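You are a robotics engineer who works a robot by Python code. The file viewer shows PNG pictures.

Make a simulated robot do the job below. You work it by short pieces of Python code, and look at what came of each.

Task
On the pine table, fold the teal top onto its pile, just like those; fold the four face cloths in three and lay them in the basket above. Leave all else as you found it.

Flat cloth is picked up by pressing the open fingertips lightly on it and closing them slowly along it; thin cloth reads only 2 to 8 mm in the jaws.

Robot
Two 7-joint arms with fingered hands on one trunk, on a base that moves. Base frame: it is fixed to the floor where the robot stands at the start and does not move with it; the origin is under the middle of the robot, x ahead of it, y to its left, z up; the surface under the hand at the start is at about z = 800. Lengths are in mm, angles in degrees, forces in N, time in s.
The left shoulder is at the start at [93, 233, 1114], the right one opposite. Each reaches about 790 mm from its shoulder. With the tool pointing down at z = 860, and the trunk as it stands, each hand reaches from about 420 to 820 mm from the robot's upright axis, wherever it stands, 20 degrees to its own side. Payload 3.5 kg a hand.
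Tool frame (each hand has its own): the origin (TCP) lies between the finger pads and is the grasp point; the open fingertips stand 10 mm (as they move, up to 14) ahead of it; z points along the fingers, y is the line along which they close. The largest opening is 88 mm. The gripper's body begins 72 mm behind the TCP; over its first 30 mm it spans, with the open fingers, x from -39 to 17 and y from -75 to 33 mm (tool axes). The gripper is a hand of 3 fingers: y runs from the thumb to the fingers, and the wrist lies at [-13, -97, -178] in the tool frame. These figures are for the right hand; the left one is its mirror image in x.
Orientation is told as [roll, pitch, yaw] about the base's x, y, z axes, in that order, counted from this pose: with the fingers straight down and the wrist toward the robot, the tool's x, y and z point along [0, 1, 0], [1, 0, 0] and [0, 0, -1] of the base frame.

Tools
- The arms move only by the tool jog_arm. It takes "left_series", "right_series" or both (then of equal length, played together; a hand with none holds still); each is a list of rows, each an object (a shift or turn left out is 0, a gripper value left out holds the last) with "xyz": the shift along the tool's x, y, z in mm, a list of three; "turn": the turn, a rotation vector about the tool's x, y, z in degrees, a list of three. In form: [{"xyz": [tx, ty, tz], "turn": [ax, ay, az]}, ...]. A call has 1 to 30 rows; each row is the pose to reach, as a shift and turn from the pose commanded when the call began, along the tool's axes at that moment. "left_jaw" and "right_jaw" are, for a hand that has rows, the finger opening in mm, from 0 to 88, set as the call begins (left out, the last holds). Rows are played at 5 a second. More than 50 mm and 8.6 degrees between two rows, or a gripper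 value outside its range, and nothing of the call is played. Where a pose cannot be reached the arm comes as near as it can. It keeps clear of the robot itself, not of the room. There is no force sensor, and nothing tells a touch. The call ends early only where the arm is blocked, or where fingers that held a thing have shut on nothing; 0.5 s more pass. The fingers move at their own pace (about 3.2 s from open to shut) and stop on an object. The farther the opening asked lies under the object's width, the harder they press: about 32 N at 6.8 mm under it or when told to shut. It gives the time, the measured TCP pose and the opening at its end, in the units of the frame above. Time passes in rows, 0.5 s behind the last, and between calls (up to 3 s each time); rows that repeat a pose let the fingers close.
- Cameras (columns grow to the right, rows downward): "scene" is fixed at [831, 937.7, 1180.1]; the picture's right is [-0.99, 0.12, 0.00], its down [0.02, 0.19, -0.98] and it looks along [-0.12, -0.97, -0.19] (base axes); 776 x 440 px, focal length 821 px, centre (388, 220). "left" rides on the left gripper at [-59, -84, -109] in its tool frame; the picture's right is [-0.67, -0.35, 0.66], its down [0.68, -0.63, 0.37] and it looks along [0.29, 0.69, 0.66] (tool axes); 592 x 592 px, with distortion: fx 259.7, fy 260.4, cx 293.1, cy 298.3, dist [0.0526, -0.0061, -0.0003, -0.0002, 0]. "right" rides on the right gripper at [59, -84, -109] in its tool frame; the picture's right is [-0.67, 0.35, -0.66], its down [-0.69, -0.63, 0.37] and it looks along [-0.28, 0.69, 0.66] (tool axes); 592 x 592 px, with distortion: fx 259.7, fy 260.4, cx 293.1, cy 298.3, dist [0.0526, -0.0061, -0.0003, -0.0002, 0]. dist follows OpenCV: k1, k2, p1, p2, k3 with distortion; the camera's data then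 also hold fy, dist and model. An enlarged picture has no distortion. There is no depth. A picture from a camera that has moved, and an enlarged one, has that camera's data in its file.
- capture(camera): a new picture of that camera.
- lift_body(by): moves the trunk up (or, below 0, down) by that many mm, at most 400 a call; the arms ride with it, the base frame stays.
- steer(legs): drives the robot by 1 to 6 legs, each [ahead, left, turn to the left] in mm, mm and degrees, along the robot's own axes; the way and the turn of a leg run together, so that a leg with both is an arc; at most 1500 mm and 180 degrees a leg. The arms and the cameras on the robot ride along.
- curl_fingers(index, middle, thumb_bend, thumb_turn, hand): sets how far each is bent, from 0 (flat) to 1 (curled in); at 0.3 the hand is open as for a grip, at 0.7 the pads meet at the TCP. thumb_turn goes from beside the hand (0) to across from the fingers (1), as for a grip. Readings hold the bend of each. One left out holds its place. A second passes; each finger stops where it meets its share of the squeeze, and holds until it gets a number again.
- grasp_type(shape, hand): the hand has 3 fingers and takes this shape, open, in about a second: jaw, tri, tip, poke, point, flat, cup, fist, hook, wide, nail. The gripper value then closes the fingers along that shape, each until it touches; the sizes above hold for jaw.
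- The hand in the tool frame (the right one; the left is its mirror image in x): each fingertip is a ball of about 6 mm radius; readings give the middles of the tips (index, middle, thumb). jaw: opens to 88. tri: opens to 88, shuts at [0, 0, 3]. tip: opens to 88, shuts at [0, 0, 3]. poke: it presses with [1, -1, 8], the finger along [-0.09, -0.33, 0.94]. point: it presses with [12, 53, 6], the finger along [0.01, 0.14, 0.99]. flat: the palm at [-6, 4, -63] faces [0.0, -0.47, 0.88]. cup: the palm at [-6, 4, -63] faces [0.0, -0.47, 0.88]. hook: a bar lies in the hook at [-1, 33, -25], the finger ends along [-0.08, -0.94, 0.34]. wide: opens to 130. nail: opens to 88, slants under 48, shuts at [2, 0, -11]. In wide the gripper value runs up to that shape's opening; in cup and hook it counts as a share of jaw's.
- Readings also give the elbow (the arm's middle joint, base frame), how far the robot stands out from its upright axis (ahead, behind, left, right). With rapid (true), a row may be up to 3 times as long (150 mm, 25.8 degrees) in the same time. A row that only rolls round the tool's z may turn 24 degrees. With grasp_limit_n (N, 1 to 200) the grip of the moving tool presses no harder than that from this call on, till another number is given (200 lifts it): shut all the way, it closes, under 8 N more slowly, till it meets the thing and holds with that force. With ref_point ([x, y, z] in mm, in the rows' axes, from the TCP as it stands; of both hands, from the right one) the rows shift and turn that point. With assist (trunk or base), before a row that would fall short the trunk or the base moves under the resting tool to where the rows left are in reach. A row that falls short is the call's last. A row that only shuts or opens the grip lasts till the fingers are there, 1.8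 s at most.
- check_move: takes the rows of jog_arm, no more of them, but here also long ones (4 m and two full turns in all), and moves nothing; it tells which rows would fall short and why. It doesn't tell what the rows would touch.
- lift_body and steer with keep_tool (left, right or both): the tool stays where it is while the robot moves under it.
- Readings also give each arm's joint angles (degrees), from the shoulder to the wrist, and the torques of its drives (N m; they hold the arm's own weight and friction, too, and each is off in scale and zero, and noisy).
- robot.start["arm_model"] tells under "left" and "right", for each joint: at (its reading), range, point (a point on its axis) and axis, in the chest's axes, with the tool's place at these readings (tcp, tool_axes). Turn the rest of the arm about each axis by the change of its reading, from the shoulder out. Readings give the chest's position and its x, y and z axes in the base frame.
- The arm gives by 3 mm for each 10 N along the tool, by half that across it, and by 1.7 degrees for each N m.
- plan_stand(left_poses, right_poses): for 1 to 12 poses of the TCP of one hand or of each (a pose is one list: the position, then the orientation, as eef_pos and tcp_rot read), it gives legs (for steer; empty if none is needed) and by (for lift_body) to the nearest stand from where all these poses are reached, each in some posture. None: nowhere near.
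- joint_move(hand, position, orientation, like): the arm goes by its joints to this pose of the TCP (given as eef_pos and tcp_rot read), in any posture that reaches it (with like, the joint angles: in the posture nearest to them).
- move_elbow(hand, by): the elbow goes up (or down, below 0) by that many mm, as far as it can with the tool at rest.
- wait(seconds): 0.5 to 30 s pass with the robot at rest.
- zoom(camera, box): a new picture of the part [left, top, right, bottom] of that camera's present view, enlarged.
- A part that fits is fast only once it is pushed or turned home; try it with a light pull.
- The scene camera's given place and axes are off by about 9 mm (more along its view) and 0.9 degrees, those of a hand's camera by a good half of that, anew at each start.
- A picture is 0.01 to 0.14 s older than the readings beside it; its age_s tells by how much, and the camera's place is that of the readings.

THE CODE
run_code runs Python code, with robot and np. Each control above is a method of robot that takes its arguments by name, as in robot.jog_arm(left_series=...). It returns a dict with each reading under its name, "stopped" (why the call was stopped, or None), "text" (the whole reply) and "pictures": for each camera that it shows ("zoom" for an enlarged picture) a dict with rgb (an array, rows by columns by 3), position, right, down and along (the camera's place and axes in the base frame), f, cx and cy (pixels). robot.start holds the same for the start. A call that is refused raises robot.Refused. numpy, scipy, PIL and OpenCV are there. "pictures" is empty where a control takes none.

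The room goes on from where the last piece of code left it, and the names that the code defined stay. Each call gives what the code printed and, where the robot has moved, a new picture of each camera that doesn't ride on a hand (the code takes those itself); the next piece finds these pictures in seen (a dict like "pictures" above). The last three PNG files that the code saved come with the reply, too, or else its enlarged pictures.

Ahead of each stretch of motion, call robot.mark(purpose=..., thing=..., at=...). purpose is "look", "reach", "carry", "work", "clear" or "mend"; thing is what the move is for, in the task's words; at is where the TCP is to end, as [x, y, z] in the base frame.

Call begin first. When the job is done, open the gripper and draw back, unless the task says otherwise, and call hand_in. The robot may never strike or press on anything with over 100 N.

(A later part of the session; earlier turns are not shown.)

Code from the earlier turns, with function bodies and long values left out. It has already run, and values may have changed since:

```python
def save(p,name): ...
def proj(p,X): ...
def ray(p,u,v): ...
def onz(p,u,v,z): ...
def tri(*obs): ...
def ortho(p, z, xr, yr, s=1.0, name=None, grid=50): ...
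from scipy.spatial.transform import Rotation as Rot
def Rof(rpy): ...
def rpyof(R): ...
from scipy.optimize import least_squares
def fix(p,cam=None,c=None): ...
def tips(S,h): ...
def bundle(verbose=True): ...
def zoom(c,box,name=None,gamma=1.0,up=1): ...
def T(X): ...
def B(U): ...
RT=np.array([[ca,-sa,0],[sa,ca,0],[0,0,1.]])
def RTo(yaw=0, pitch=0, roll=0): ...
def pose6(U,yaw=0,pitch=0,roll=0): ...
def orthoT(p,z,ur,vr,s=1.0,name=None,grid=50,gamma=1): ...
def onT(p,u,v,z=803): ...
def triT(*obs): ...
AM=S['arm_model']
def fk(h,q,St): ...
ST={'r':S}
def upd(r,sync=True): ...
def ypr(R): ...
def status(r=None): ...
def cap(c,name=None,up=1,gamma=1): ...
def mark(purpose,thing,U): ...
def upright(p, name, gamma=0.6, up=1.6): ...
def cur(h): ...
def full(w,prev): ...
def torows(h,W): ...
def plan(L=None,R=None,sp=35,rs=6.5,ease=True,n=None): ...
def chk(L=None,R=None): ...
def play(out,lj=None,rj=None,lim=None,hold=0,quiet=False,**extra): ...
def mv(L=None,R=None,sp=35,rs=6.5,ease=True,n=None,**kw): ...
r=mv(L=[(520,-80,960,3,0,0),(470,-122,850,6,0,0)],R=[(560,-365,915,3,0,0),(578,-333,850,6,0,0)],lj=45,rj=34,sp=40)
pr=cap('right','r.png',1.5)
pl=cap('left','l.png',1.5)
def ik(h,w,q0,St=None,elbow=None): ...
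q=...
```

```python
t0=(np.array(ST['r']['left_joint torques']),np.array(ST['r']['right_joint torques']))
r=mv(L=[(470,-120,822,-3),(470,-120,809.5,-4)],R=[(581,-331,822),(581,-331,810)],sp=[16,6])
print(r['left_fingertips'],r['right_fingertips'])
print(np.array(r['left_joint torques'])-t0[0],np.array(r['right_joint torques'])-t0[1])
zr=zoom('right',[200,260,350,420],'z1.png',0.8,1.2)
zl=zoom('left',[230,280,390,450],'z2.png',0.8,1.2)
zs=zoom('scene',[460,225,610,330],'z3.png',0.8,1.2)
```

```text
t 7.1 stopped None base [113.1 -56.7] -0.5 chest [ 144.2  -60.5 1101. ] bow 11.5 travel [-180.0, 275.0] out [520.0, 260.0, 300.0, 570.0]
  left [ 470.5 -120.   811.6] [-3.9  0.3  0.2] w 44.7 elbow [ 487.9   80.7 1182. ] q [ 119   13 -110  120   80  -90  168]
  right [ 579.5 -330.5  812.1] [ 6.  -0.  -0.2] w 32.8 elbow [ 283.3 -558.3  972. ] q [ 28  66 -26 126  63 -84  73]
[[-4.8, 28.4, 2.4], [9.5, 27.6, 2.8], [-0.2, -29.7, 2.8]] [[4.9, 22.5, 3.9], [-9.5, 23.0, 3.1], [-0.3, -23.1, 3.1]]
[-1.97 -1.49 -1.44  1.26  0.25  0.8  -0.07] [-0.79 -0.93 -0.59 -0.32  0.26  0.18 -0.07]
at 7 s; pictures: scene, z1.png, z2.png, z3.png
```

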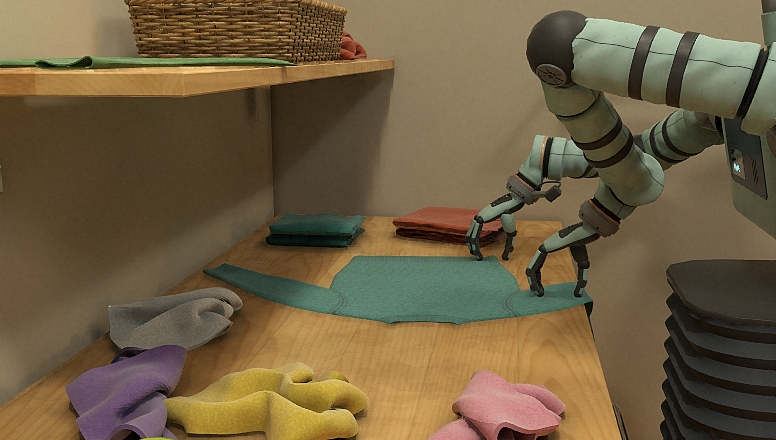

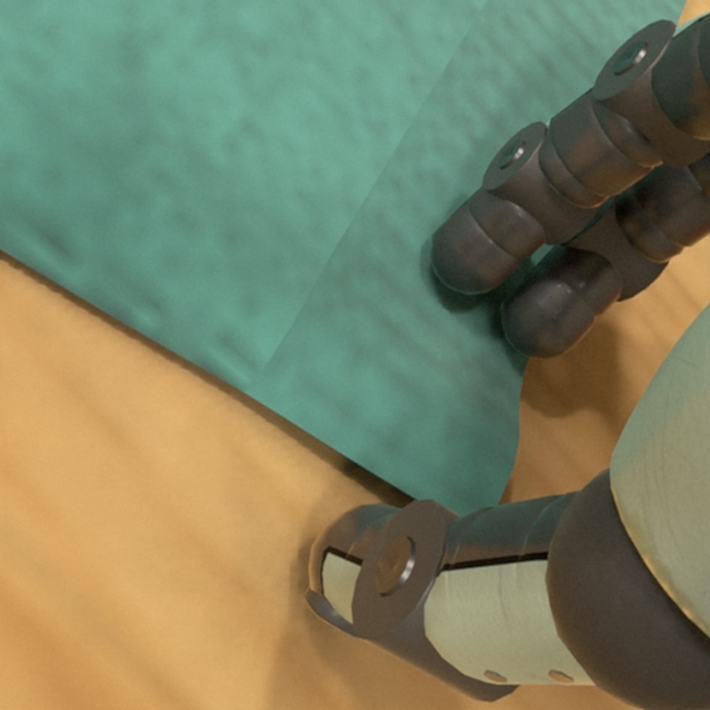

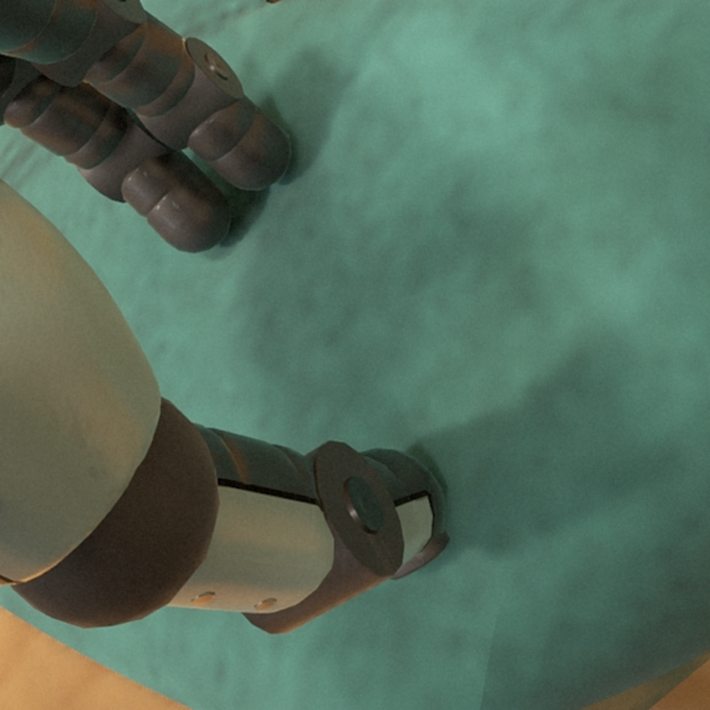

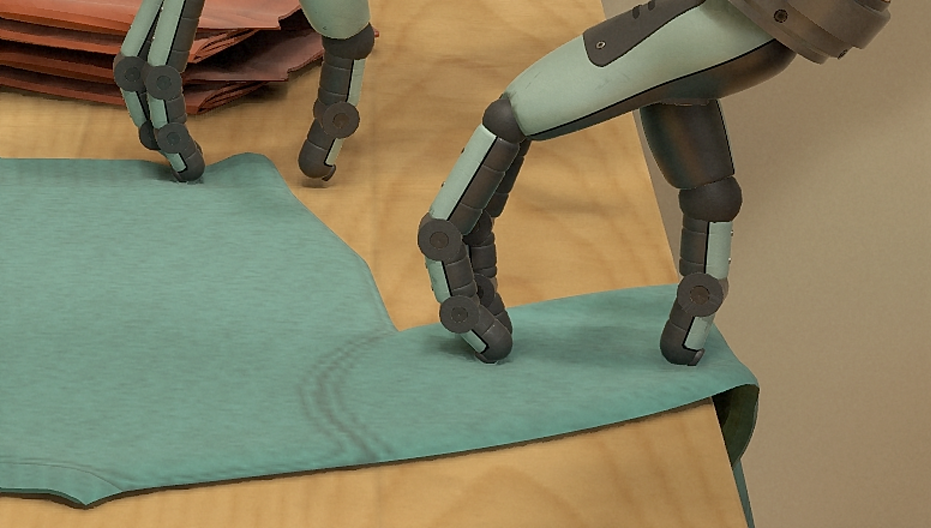

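```python
def lin(h,d,n,nend=0,delay=0):
    w=cur(h);d=np.array(list(d)+[0]*(6-len(d)),float)
    return np.array([w]*delay+[w+d*(i+1)/n for i in range(n)]+[w+d]*nend)
mark('work','teal top: pinch near sleeve and hem corner',[488,-121,810])
Wl=lin('left',[18,-1,0],8,2);Wr=lin('right',[11,1,0],6,4);Wr[:,2]-=2.5
r=play({'left':Wl,'right':Wr},lj=0,rj=0)
print(r['left_fingertips'],r['right_fingertips'])
zr=zoom('right',[200,260,350,420],'z1.png',0.8,1.2)
zl=zoom('left',[230,280,390,450],'z2.png',0.8,1.2)
zs=zoom('scene',[460,225,610,330],'z3.png',0.8,1.2)
```

```text
t 9.6 stopped None base [113.1 -56.7] -0.5 chest [ 143.4  -60.2 1101. ] bow 11.5 travel [-180.0, 275.0] out [520.0, 260.0, 300.0, 570.0]
  left [ 487.5 -120.4  811.6] [-3.9  0.2  0.1] w 0.0 elbow [ 491.3   91.  1179. ] q [ 118   15 -110  118   79  -88  164]
  right [ 591.  -329.1  811.4] [ 6.  -0.  -0.2] w 0.0 elbow [ 292.1 -552.7  968. ] q [ 30  64 -27 124  63 -84  72]
[[-4.6, 2.1, 2.6], [8.7, -0.5, 1.1], [-0.1, -9.1, 3.2]] [[5.2, -0.4, 3.0], [-9.0, 2.5, 3.0], [-2.5, -7.2, 2.5]]
at 10 s; pictures: scene, z1.png, z2.png, z3.png
```

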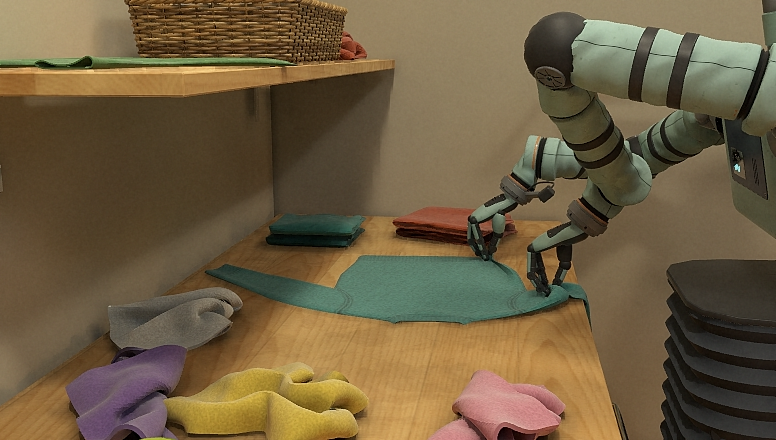

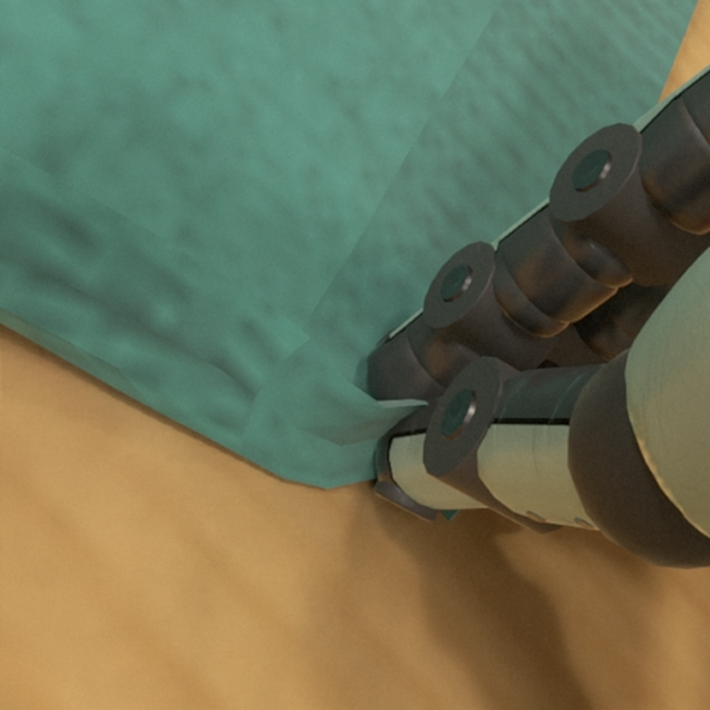

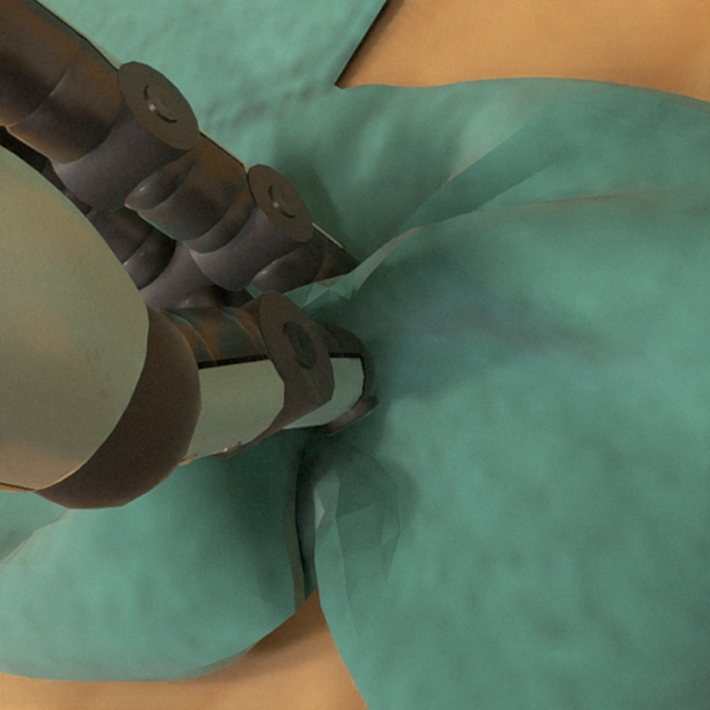

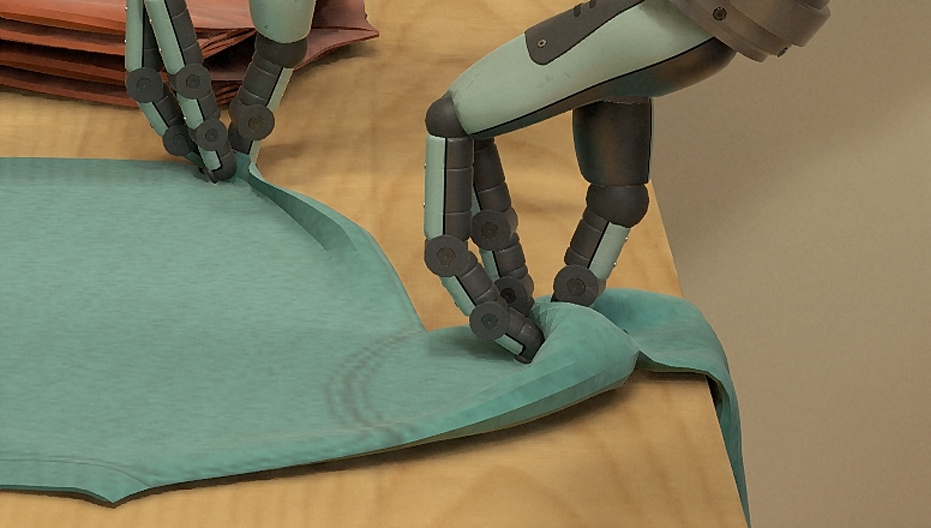

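```python
mark('work','teal top: fold near side in',[678,-102,825])
r=mv(L=[(505,-118,852,-3),(545,-114,886,-1),(600,-109,897,2)],R=[(594,-329,822,6,-4),(602,-328,830,6,-12),(614,-327,835,6,-22)],sp=18)
pr=cap('right','r.png',1.3);pl=cap('left','l.png',1.3)
zs=zoom('scene',[380,200,620,335],'z3.png',0.8,1.4)
```

```text
t 13.0 stopped None base [113.1 -56.7] -0.5 chest [ 145.5  -60.4 1100.9] bow 11.6 travel [-180.0, 275.0] out [570.0, 260.0, 300.0, 540.0]
  left [ 599.4 -108.5  898.2] [ 1.9  0.2 -0.2] w 0.0 elbow [ 489.4  151.6 1222. ] q [ 122   28 -104  106   90  -81  139]
  right [ 613.2 -326.2  837.3] [  6.2 -21.8   0.1] w 0.0 elbow [ 370.9 -526.2 1006. ] q [  52   62  -37  106   97 -105   73]
at 13 s; pictures: scene, r.png, l.png, z3.png
```

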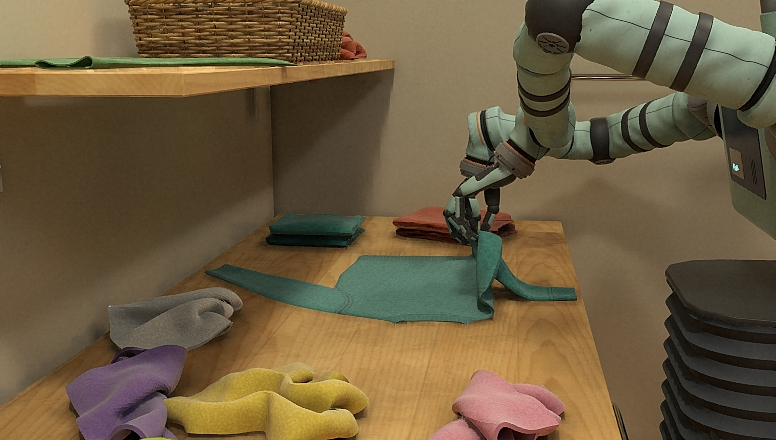

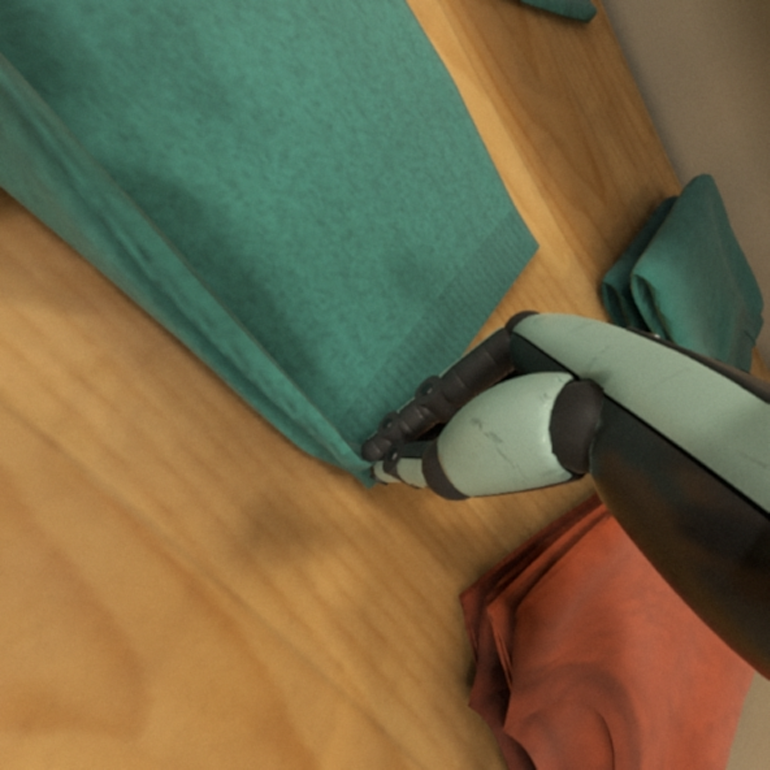

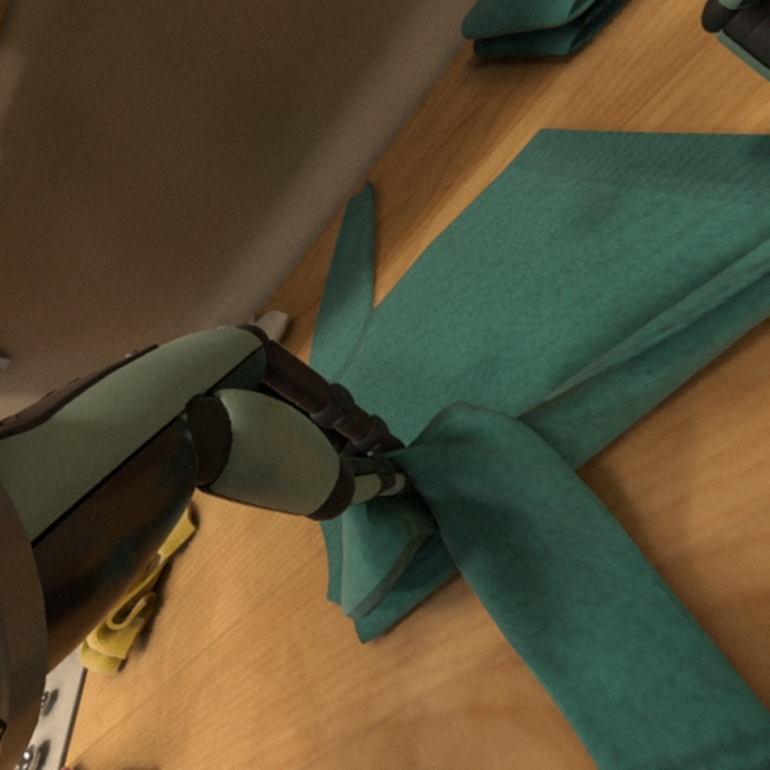

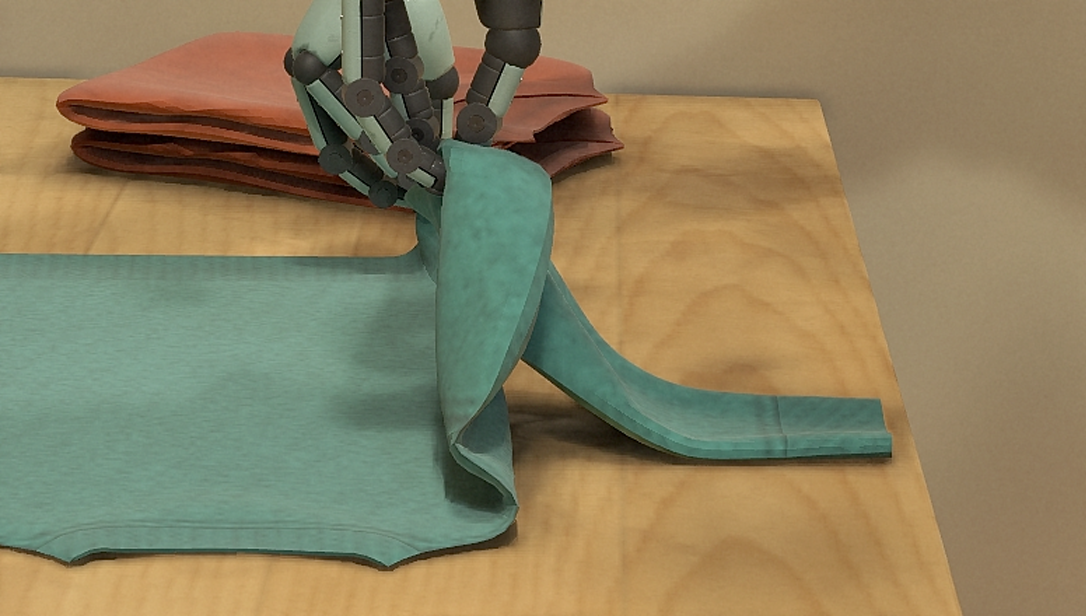

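```python
r=mv(L=[(645,-104,872,4),(674,-101,842,6),(682,-100,824,6)],R=[(628,-326,833,6,-32),(637,-325,825,6,-40),(640,-325,819,6,-44)],sp=16)
pr=cap('right','r.png',1.3);pl=cap('left','l.png',1.3)
zs=zoom('scene',[380,200,620,335],'z3.png',0.8,1.4)
```

```text
t 15.5 stopped None base [113.1 -56.7] -0.5 chest [ 146.4  -60.1 1100.9] bow 11.6 travel [-180.0, 275.0] out [640.0, 260.0, 300.0, 480.0]
  left [681.7 -99.6 824.7] [ 5.9 -0.1 -0.1] w 0.0 elbow [ 506.   143.7 1148. ] q [ 110   23 -106   85   82  -74  127]
  right [ 639.5 -324.   820.8] [  5.9 -44.   -0.2] w 0.0 elbow [ 435.6 -463.  1018. ] q [  68   50  -49   76  117 -122   70]
at 16 s; pictures: scene, r.png, l.png, z3.png
```

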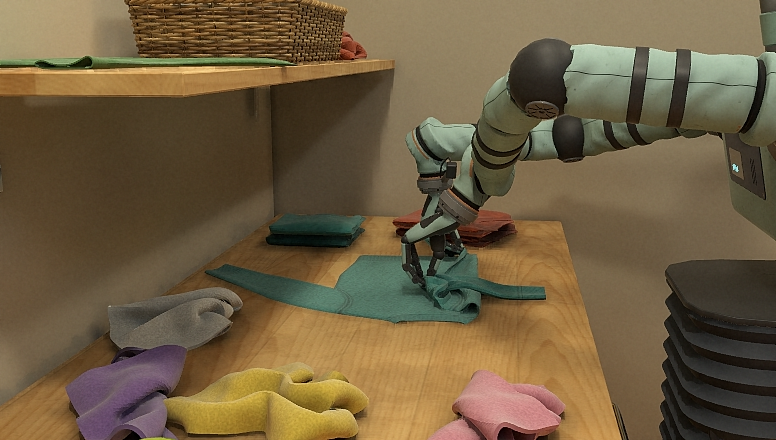

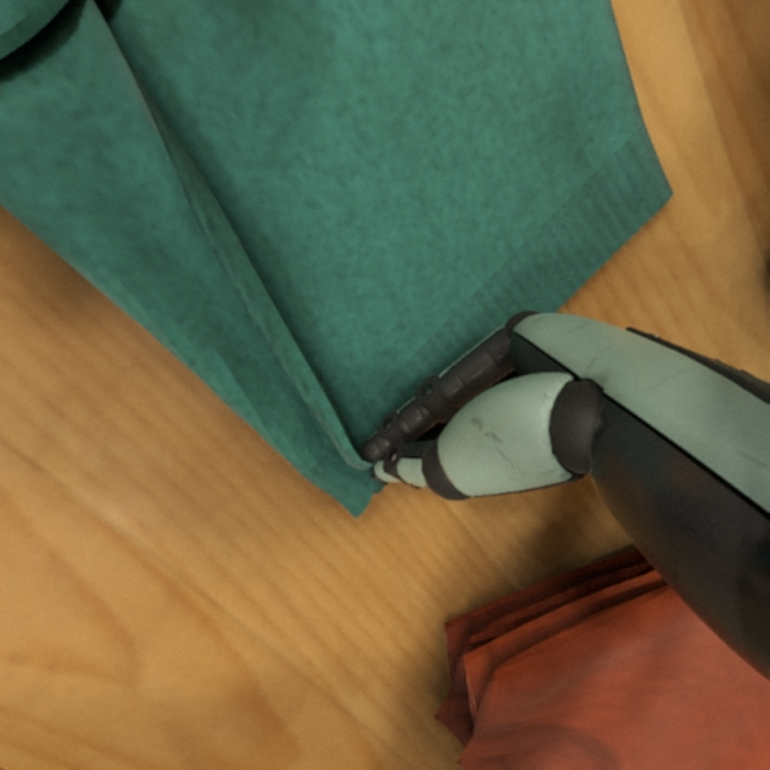

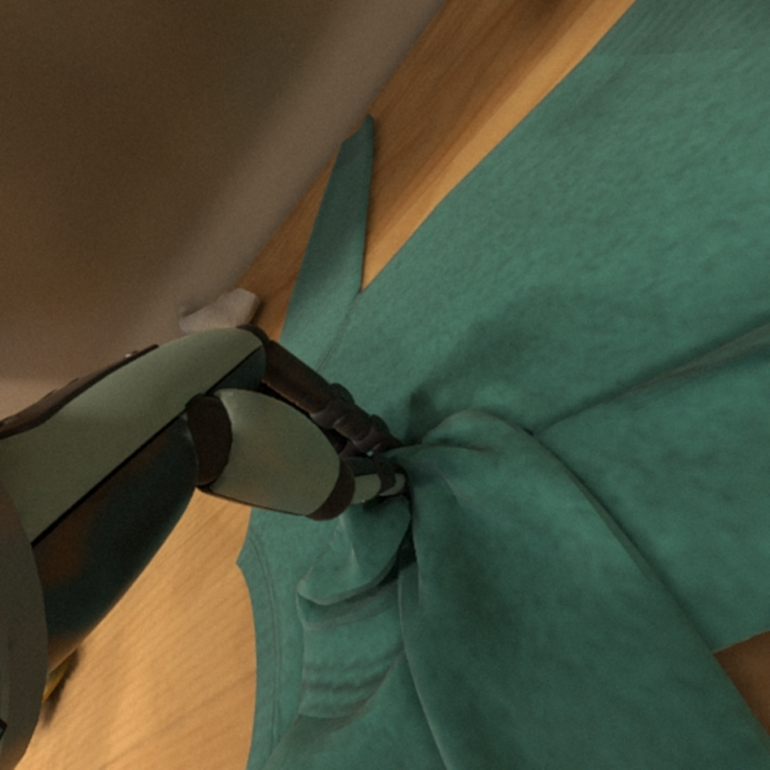

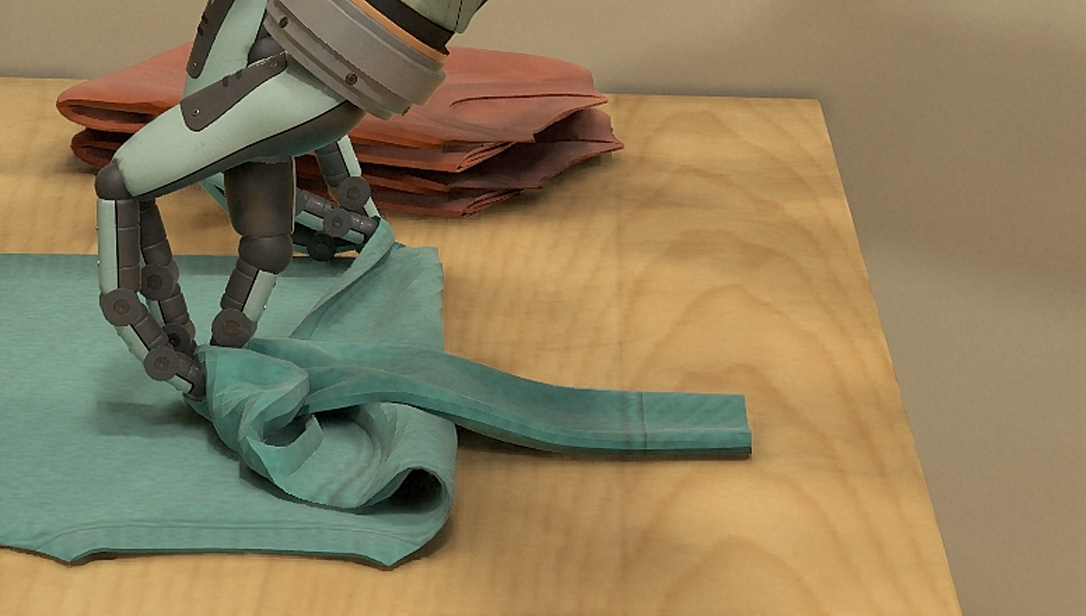

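```python
for uv,z in (((456,480),810),((388,568),803),((70,562),803),((442,255),808),((750,450),803),((745,397),803)): print(uv,onT(zs,uv[0]/1.4,uv[1]/1.4,z))
for uv,z in (((358,516),805),((2,208),807),((200,368),807),((672,194),803)): print(uv,onT(pr,uv[0]/1.3,uv[1]/1.3,z))
orthoT(pr,806,(480,880),(-420,0),2,'o1.png');
```

```text
(456, 480) [587.4 -29.7 810. ]
(388, 568) [605.3  40.9 803. ]
(70, 562) [702.8  50.5 803. ]
(442, 255) [ 605.  -337.2  808. ]
(750, 450) [ 490.4 -101.3  803. ]
(745, 397) [ 489.8 -166.   803. ]
(358, 516) [ 608.5 -347.4  805. ]
(2, 208) [ 595.7 -178.4  807. ]
(200, 368) [ 604.  -251.1  807. ]
(672, 194) [ 825.8 -323.3  803. ]
at 16 s; pictures: o1.png
```

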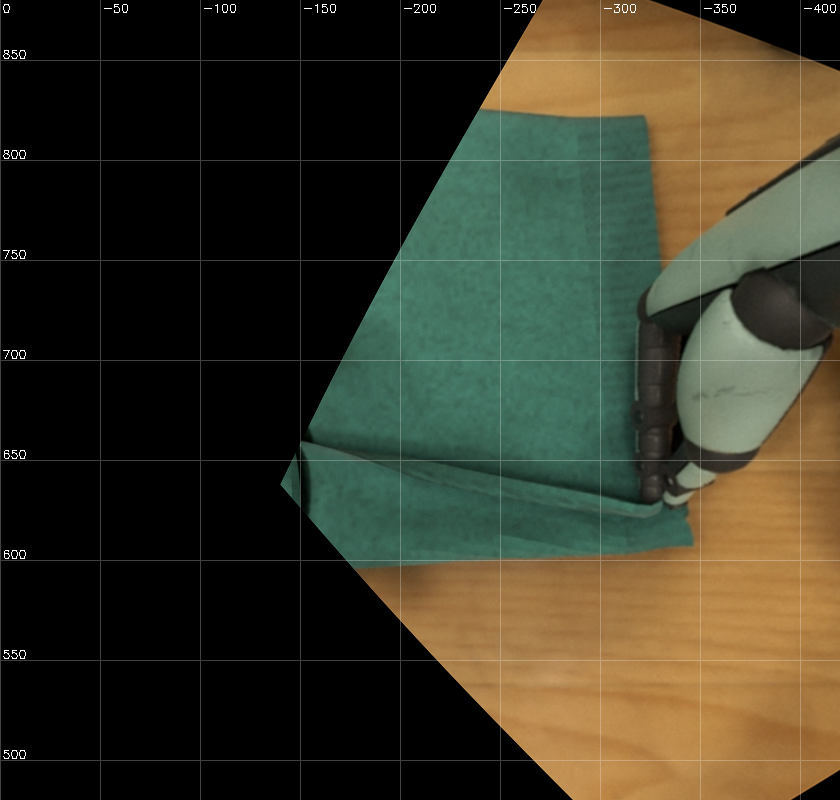

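```python
mark('clear','teal top: near flap',[700,30,950])
o1={'left':lin('left',[4,0,6],5),'right':lin('right',[10,0,12,0,4],5)}
play(o1,lj=34,rj=34,quiet=True)
mark('reach','teal top: near cuff',[515,-133,860])
r=mv(L=[(690,-95,875),(690,-20,940,0),(690,40,960,-8)],R=[(645,-320,875,6,-30),(570,-240,895,8,-8),(515,-140,862,9,0)],sp=35)
pr=cap('right','r.png',1.3);pl=cap('left','l.png',1.3)
zs=zoom('scene',[380,200,620,335],'z3.png',0.8,1.4)
```

```text
t 20.0 stopped None base [113.1 -56.7] -0.5 chest [ 145.7  -59.2 1100.2] bow 11.6 travel [-180.0, 275.0] out [630.0, 260.0, 440.0, 450.0]
  left [689.4  41.6 961.1] [-8.1 -0.   0. ] w 34.8 elbow [ 455.1  308.1 1222. ] q [ 116   59 -100  106   88  -66   94]
  right [ 514.4 -138.9  863.5] [ 8.9  0.2 -0.1] w 34.5 elbow [ 430.6 -444.6  977. ] q [  63   45  -58  139   78 -128  126]
at 20 s; pictures: scene, r.png, l.png, z3.png
```

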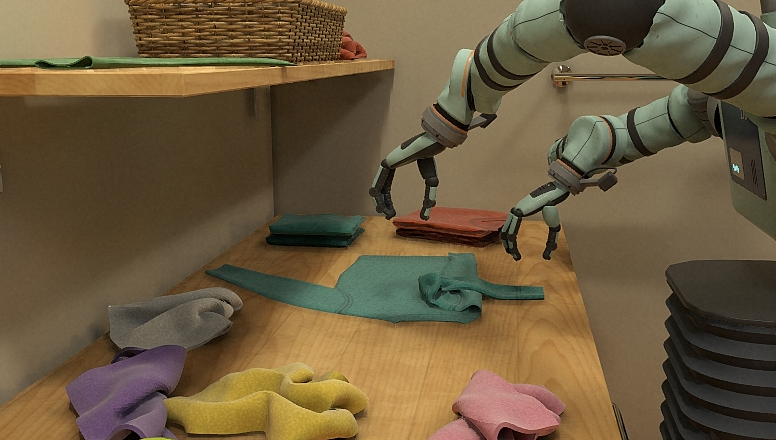

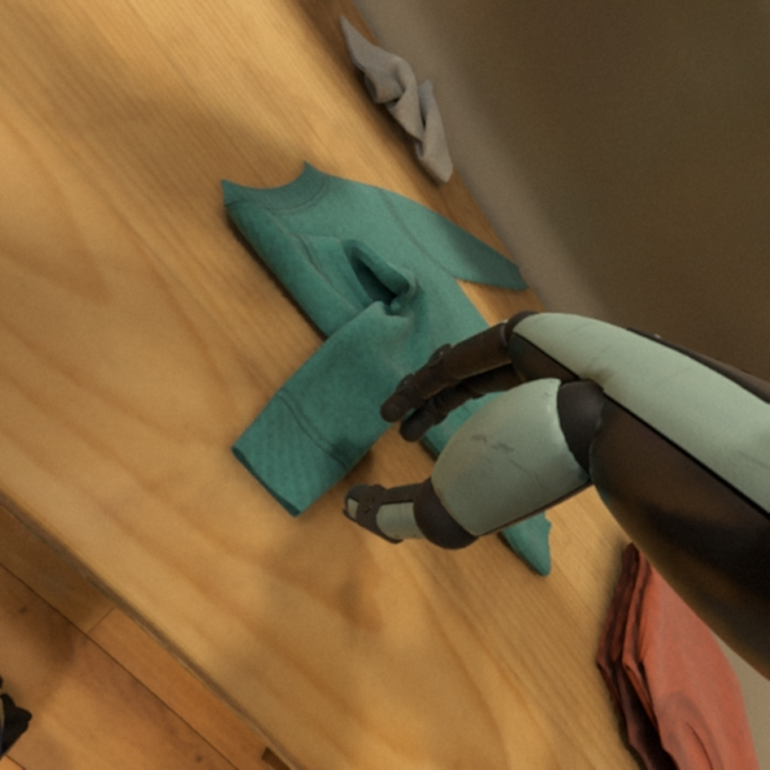

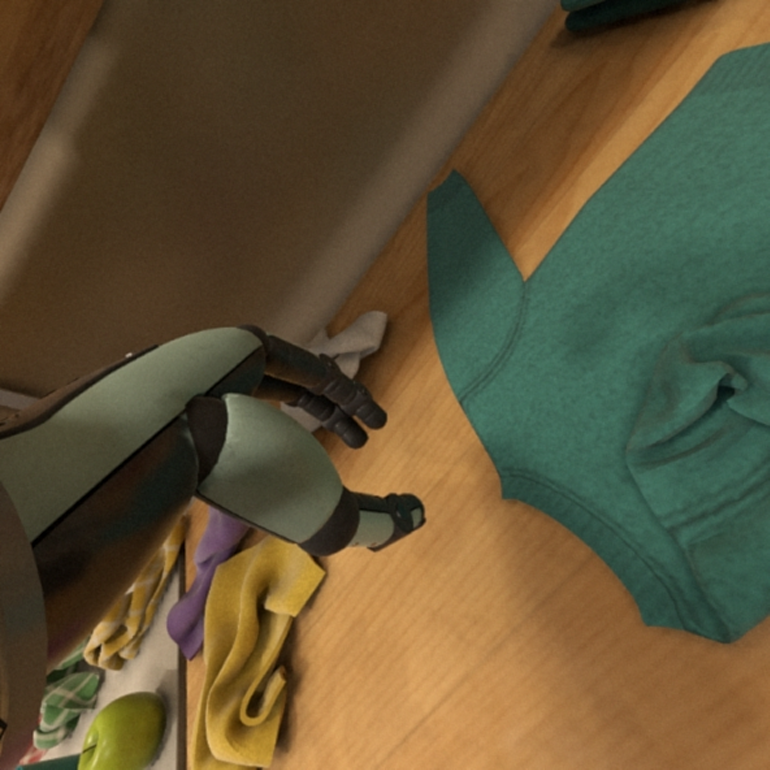

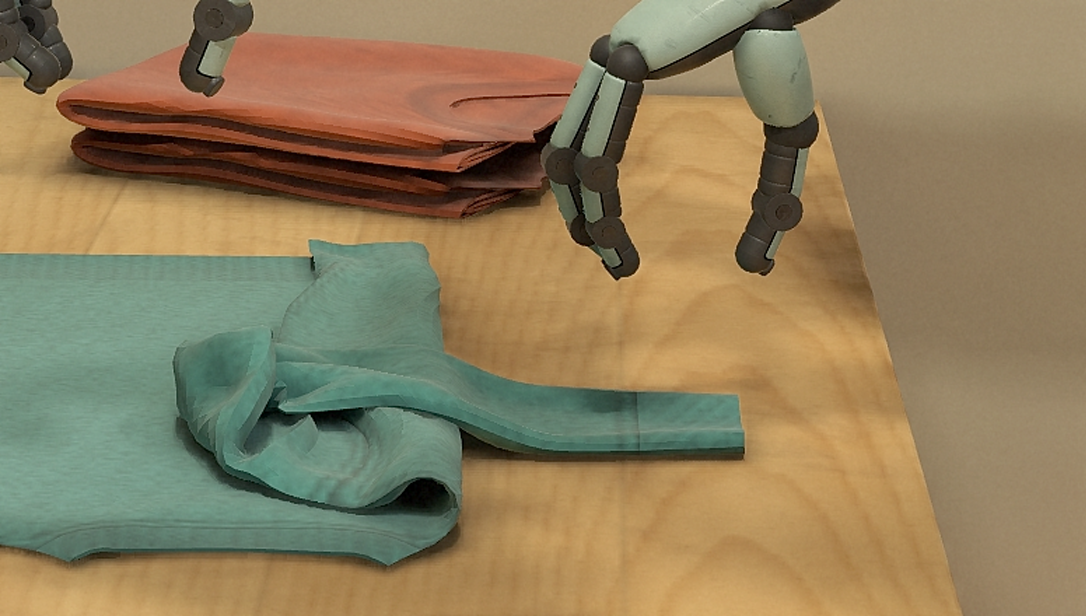

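```python
for uv in ((232,449),(297,516),(327,338)): print(onT(pr,uv[0]/1.3,uv[1]/1.3,804))
c=(onT(pr,232/1.3,449/1.3,804)+onT(pr,297/1.3,516/1.3,804))/2;print(c)
U=c[0]+26;V=c[1]+3
chk(R=[(U,V,808,9),(560,-200,880,40),(670,-270,850,85),(680,-290,820,88)])
mv(R=[(U,V,822,9),(U,V,808.5,9)],sp=[18,7],quiet=True)
mark('work','teal top: pinch near cuff',[U+8,V,808])
r=play({'right':lin('right',[10,1.5,0],6,3)},rj=0)
print(r['right_fingertips'])
zr=zoom('right',[200,260,350,420],'z1.png',0.8,1.2)
```

```text
[492.9 -98.8 804. ]
[ 494.1 -144.9  804. ]
[589.8 -82.5 804. ]
[ 493.5  -121.85  804.  ]
every row is in reach
t 23.5 stopped None base [113.1 -56.7] -0.5 chest [ 145.3  -58.4 1100.2] bow 11.6 travel [-180.0, 275.0] out [630.0, 260.0, 440.0, 430.0]
  left [689.4  42.1 961.2] [-8. -0.  0.] w 34.8 elbow [ 456.1  308.4 1222. ] q [ 116   58 -100  106   88  -66   94]
  right [ 528.5 -115.5  811.6] [ 9.   0.2 -0.2] w 0.0 elbow [ 421.5 -426.4  943. ] q [  58   39  -63  130   64 -119  118]
[[5.1, -0.8, 2.9], [-9.7, 0.7, 3.1], [-1.4, -7.8, 2.4]]
at 23 s; pictures: scene, z1.png
```

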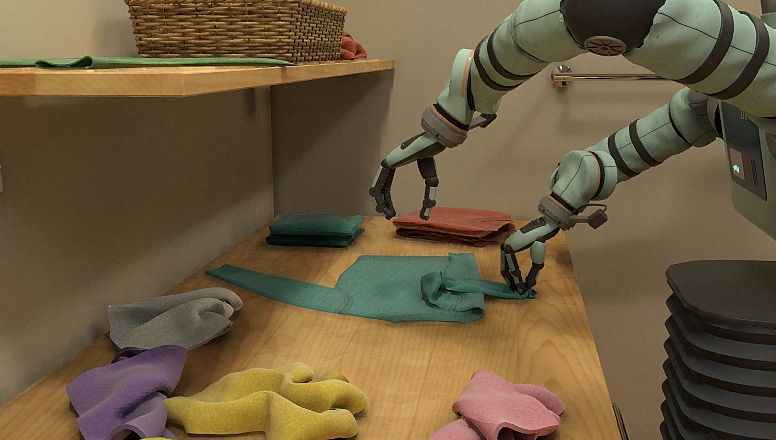

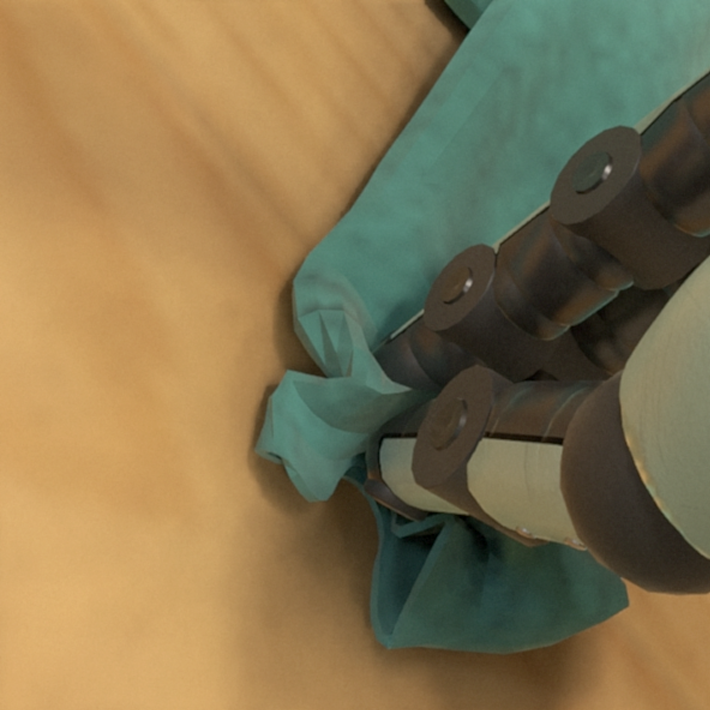

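```python
mark('work','teal top: lay near sleeve along the back',[695,-268,822])
r=mv(R=[(560,-135,870,22),(640,-180,935,50),(700,-215,925,72),(700,-255,865,84),(698,-266,828,88)],sp=26)
pr=cap('right','r.png',1.3);pl=cap('left','l.png',1.3)
zs=zoom('scene',[350,200,560,335],'z3.png',0.8,1.4)
```

```text
t 27.4 stopped None base [113.1 -56.7] -0.5 chest [ 146.4  -59.3 1100.2] bow 11.7 travel [-180.0, 275.0] out [660.0, 260.0, 440.0, 460.0]
  left [689.6  41.4 961.4] [-8. -0.  0.] w 34.8 elbow [ 455.1  308.1 1222. ] q [ 116   59 -100  106   88  -67   94]
  right [ 697.5 -264.8  829.6] [87.8  0.1 -0. ] w 0.0 elbow [ 430.3 -451.   985. ] q [ 62  45 -33  69 123 -98 -35]
at 27 s; pictures: scene, r.png, l.png, z3.png
```

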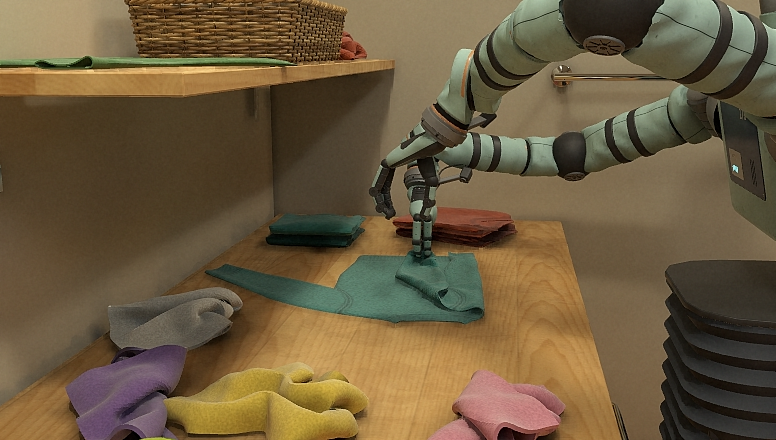

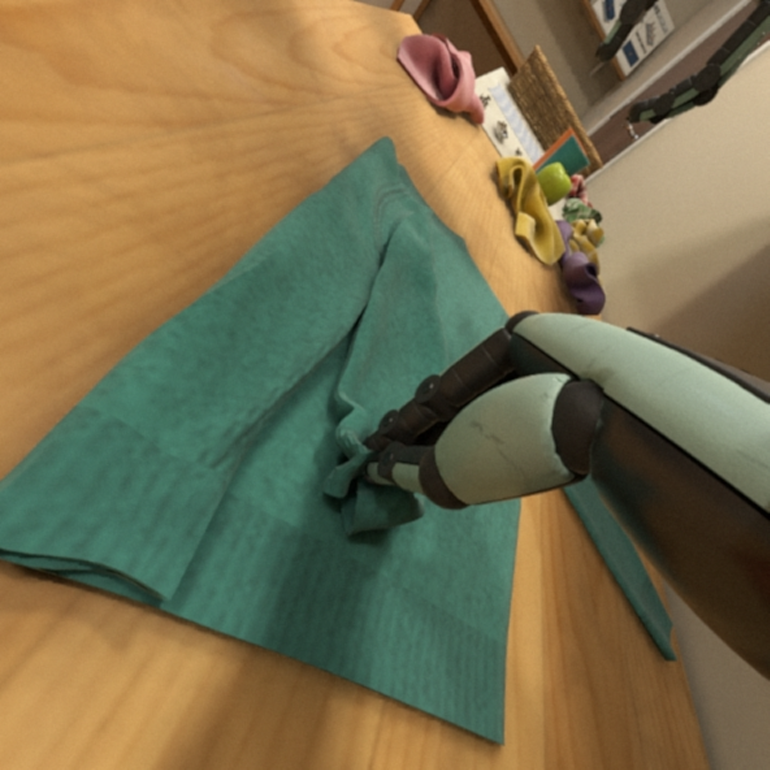

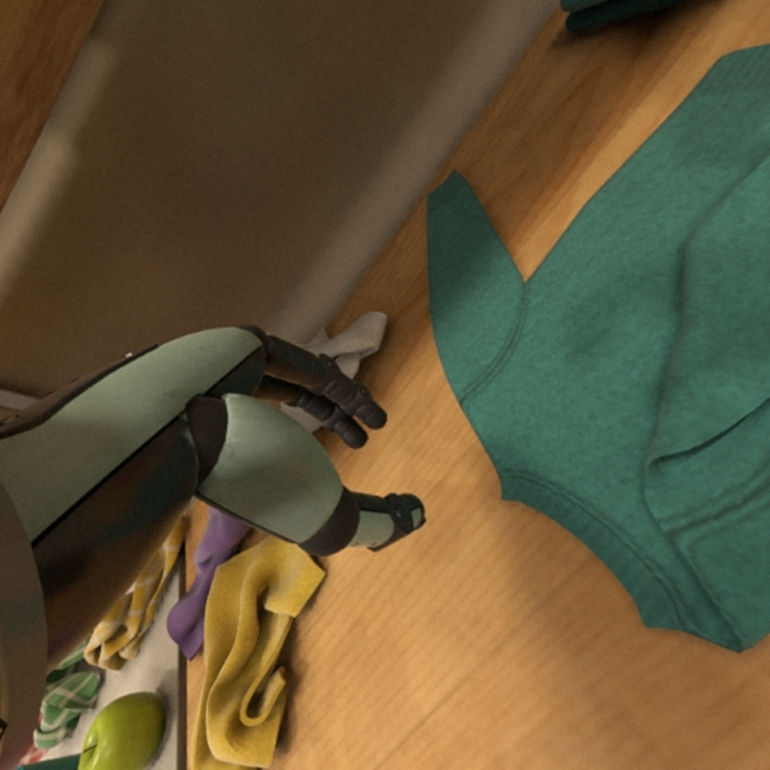

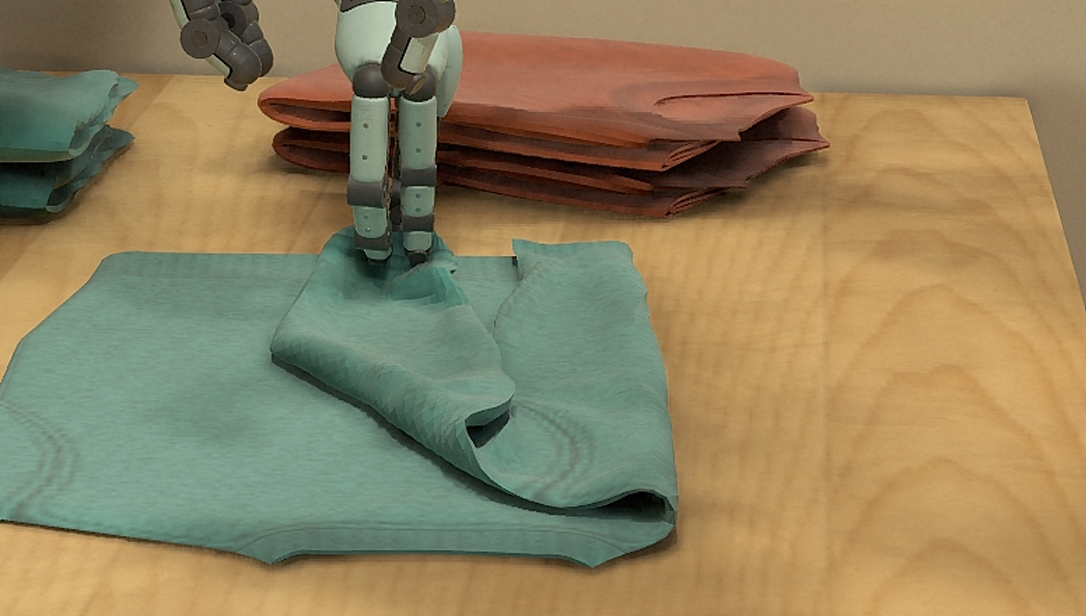

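```python
mv(R=[(697,-273,819,88)],sp=8,quiet=True)
mark('clear','teal top: near cuff',[720,-310,900])
play({'right':lin('right',[0,-10,3],5)},rj=34,quiet=True)
r=mv(R=[(700,-288,860,80),(720,-310,915,30),(730,-315,925,6)],sp=35)
ps=cap('scene');f=fix(ps)
for uv in ((666,270),(667,300),(664,365),(663,420)):
    d=ray(f,*uv)@RT;o=f['position']@RT
    print(uv,[(o+d*(vv-o[1])/d[1]).round() for vv in (-120,-57,0,60)])
pr=cap('right');pl=cap('left')
orthoT(pr,806,(540,1100),(-420,100),1.5,'o1.png');orthoT(pl,806,(540,1100),(-420,100),1.5,'o2.png')
print(robot.plan_stand(left_poses=[pose6([905,-105,809,6]),pose6([640,-142,820,6])],right_poses=[pose6([815,-305,809,6]),pose6([735,-315,820,6,40])])['text'])
```

```text
t 33.0 stopped None base [113.1 -56.7] -0.5 chest [ 146.4  -59.4 1099.9] bow 11.7 travel [-180.0, 275.0] out [680.0, 260.0, 440.0, 520.0]
  left [689.7  41.3 961.2] [-8. -0.  0.] w 34.8 elbow [ 455.1  308.1 1222. ] q [ 116   59 -100  106   88  -67   94]
  right [ 729.1 -314.4  927.4] [ 5.8 -0.2  0. ] w 33.9 elbow [ 407.4 -507.9 1046. ] q [ 66  61 -40  97  83 -88  64]
(666, 270) [array([ 312., -120.,  852.]), array([324., -57., 868.]), array([335.,   0., 883.]), array([346.,  60., 898.])]
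(667, 300) [array([ 307., -120.,  804.]), array([319., -57., 823.]), array([330.,   0., 840.]), array([342.,  60., 858.])]
(664, 365) [array([ 304., -120.,  699.]), array([317., -57., 723.]), array([328.,   0., 745.]), array([340.,  60., 768.])]
(663, 420) [array([ 300., -120.,  607.]), array([312., -57., 636.]), array([324.,   0., 662.]), array([336.,  60., 689.])]
Traceback (most recent call last):
  File "code25", line 12, in <module>
    print(robot.plan_stand(left_poses=[pose6([905,-105,809,6]),pose6([640,-142,820,6])],right_poses=[pose6([815,-305,809,6]),pose6([735,-315,820,6,40])])['text'])
                                       ~~~~~^^^^^^^^^^^^^^^^^^
  File "code10", line 8, in pose6
    def pose6(U,yaw=0,pitch=0,roll=0): return [float(x) for x in list(B(U))+list(rpyof(RTo(yaw,pitch,roll)))]
                                                                      ~^^^
  File "code9", line 6, in B
    def B(U): return np.asarray(U,float)@RT.T
                     ~~~~~~~~~~~~~~~~~~~^~~~~
ValueError: matmul: Input operand 1 has a mismatch in its core dimension 0, with gufunc signature (n?,k),(k,m?)->(n?,m?) (size 3 is different from 4)
at 33 s; pictures: scene, o1.png, o2.png
```

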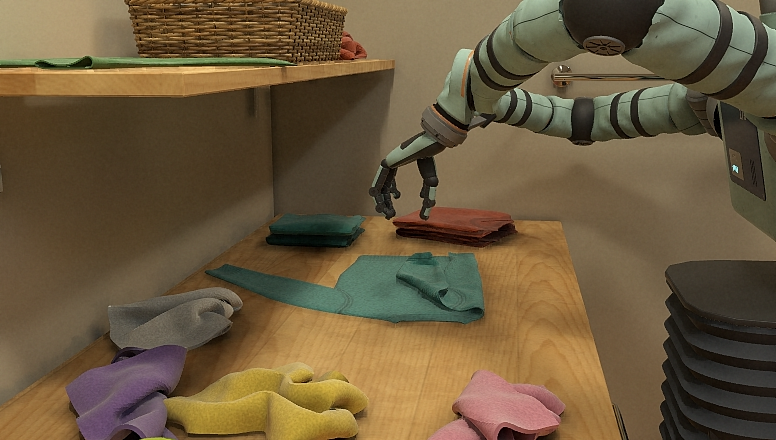

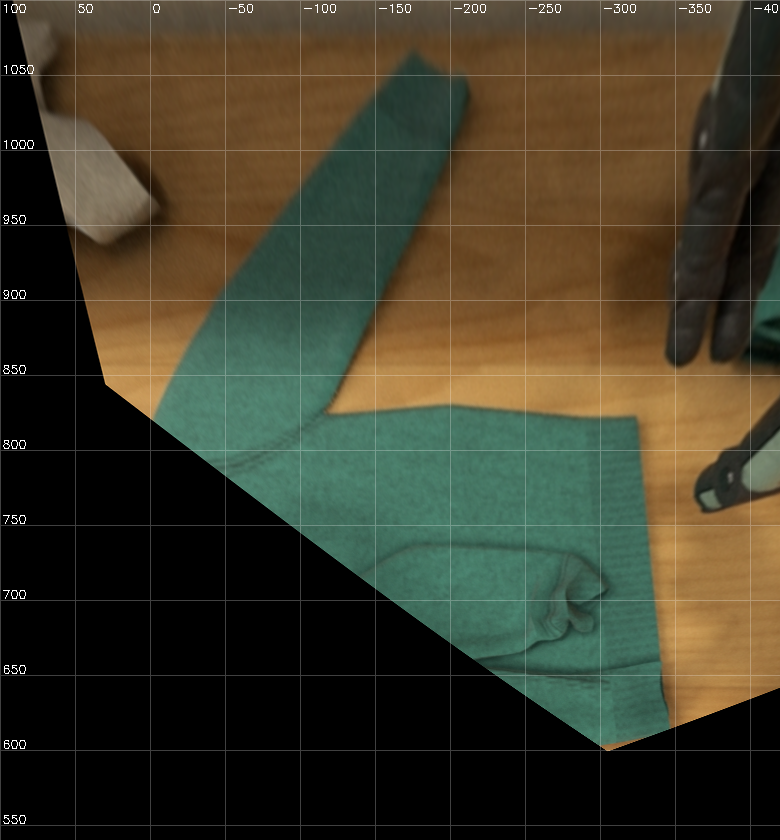

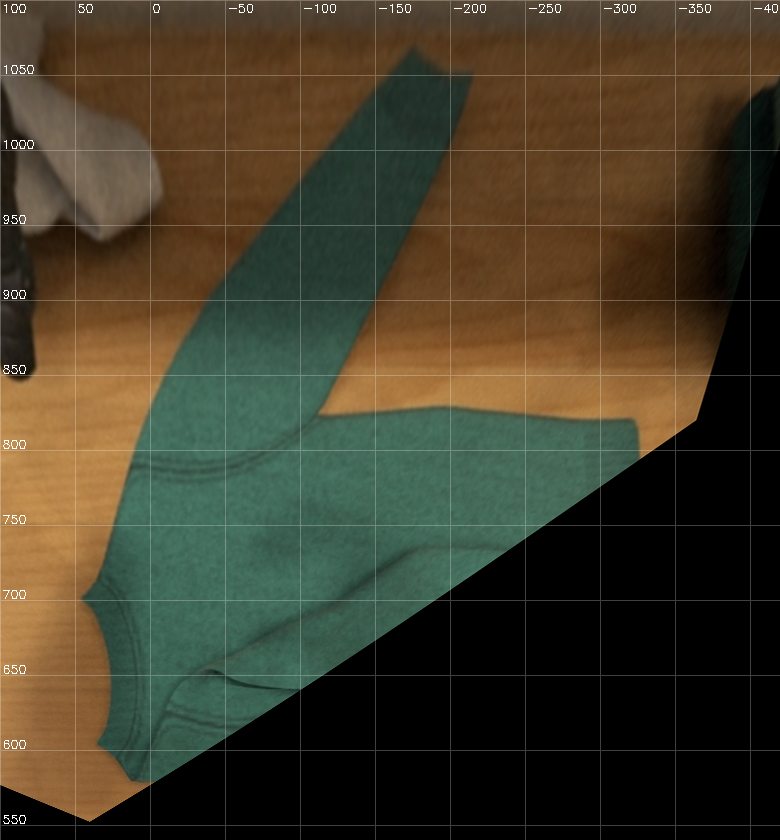

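```python
def pose6(w):
    w=list(w)+[0]*(6-len(w));return [float(x) for x in list(B(w[:3]))+list(rpyof(RTo(*w[3:])))]
def stand(L=None,R=None):
    kw={}
    if L: kw['left_poses']=[pose6(w) for w in L]
    if R: kw['right_poses']=[pose6(w) for w in R]
    print(robot.plan_stand(**kw)['text'])
stand(L=[(880,-85,809,0),(660,-110,820,6)],R=[(810,-305,809,6),(745,-315,820,6,40)])
for uv in ((560,75),(655,77)):
    d=ray(f,*uv)@RT;o=f['position']@RT
    print(uv,[(o+d*(vv-o[1])/d[1]).round() for vv in (-720,-650)])
chk(L=[(820,-45,809,0)]);chk(L=[(820,-45,809,-15)])
zoom('scene',[520,50,720,110],'z1.png');
```

```text
legs: [[75.0, -150.0, 0.0]]
by: -100.0
(560, 75) [array([ 450., -720., 1126.]), array([ 454., -650., 1128.])]
(655, 77) [array([ 250., -720., 1123.]), array([ 261., -650., 1125.])]
every row is in reach
every row is in reach
at 33 s; pictures: scene, z1.png
```

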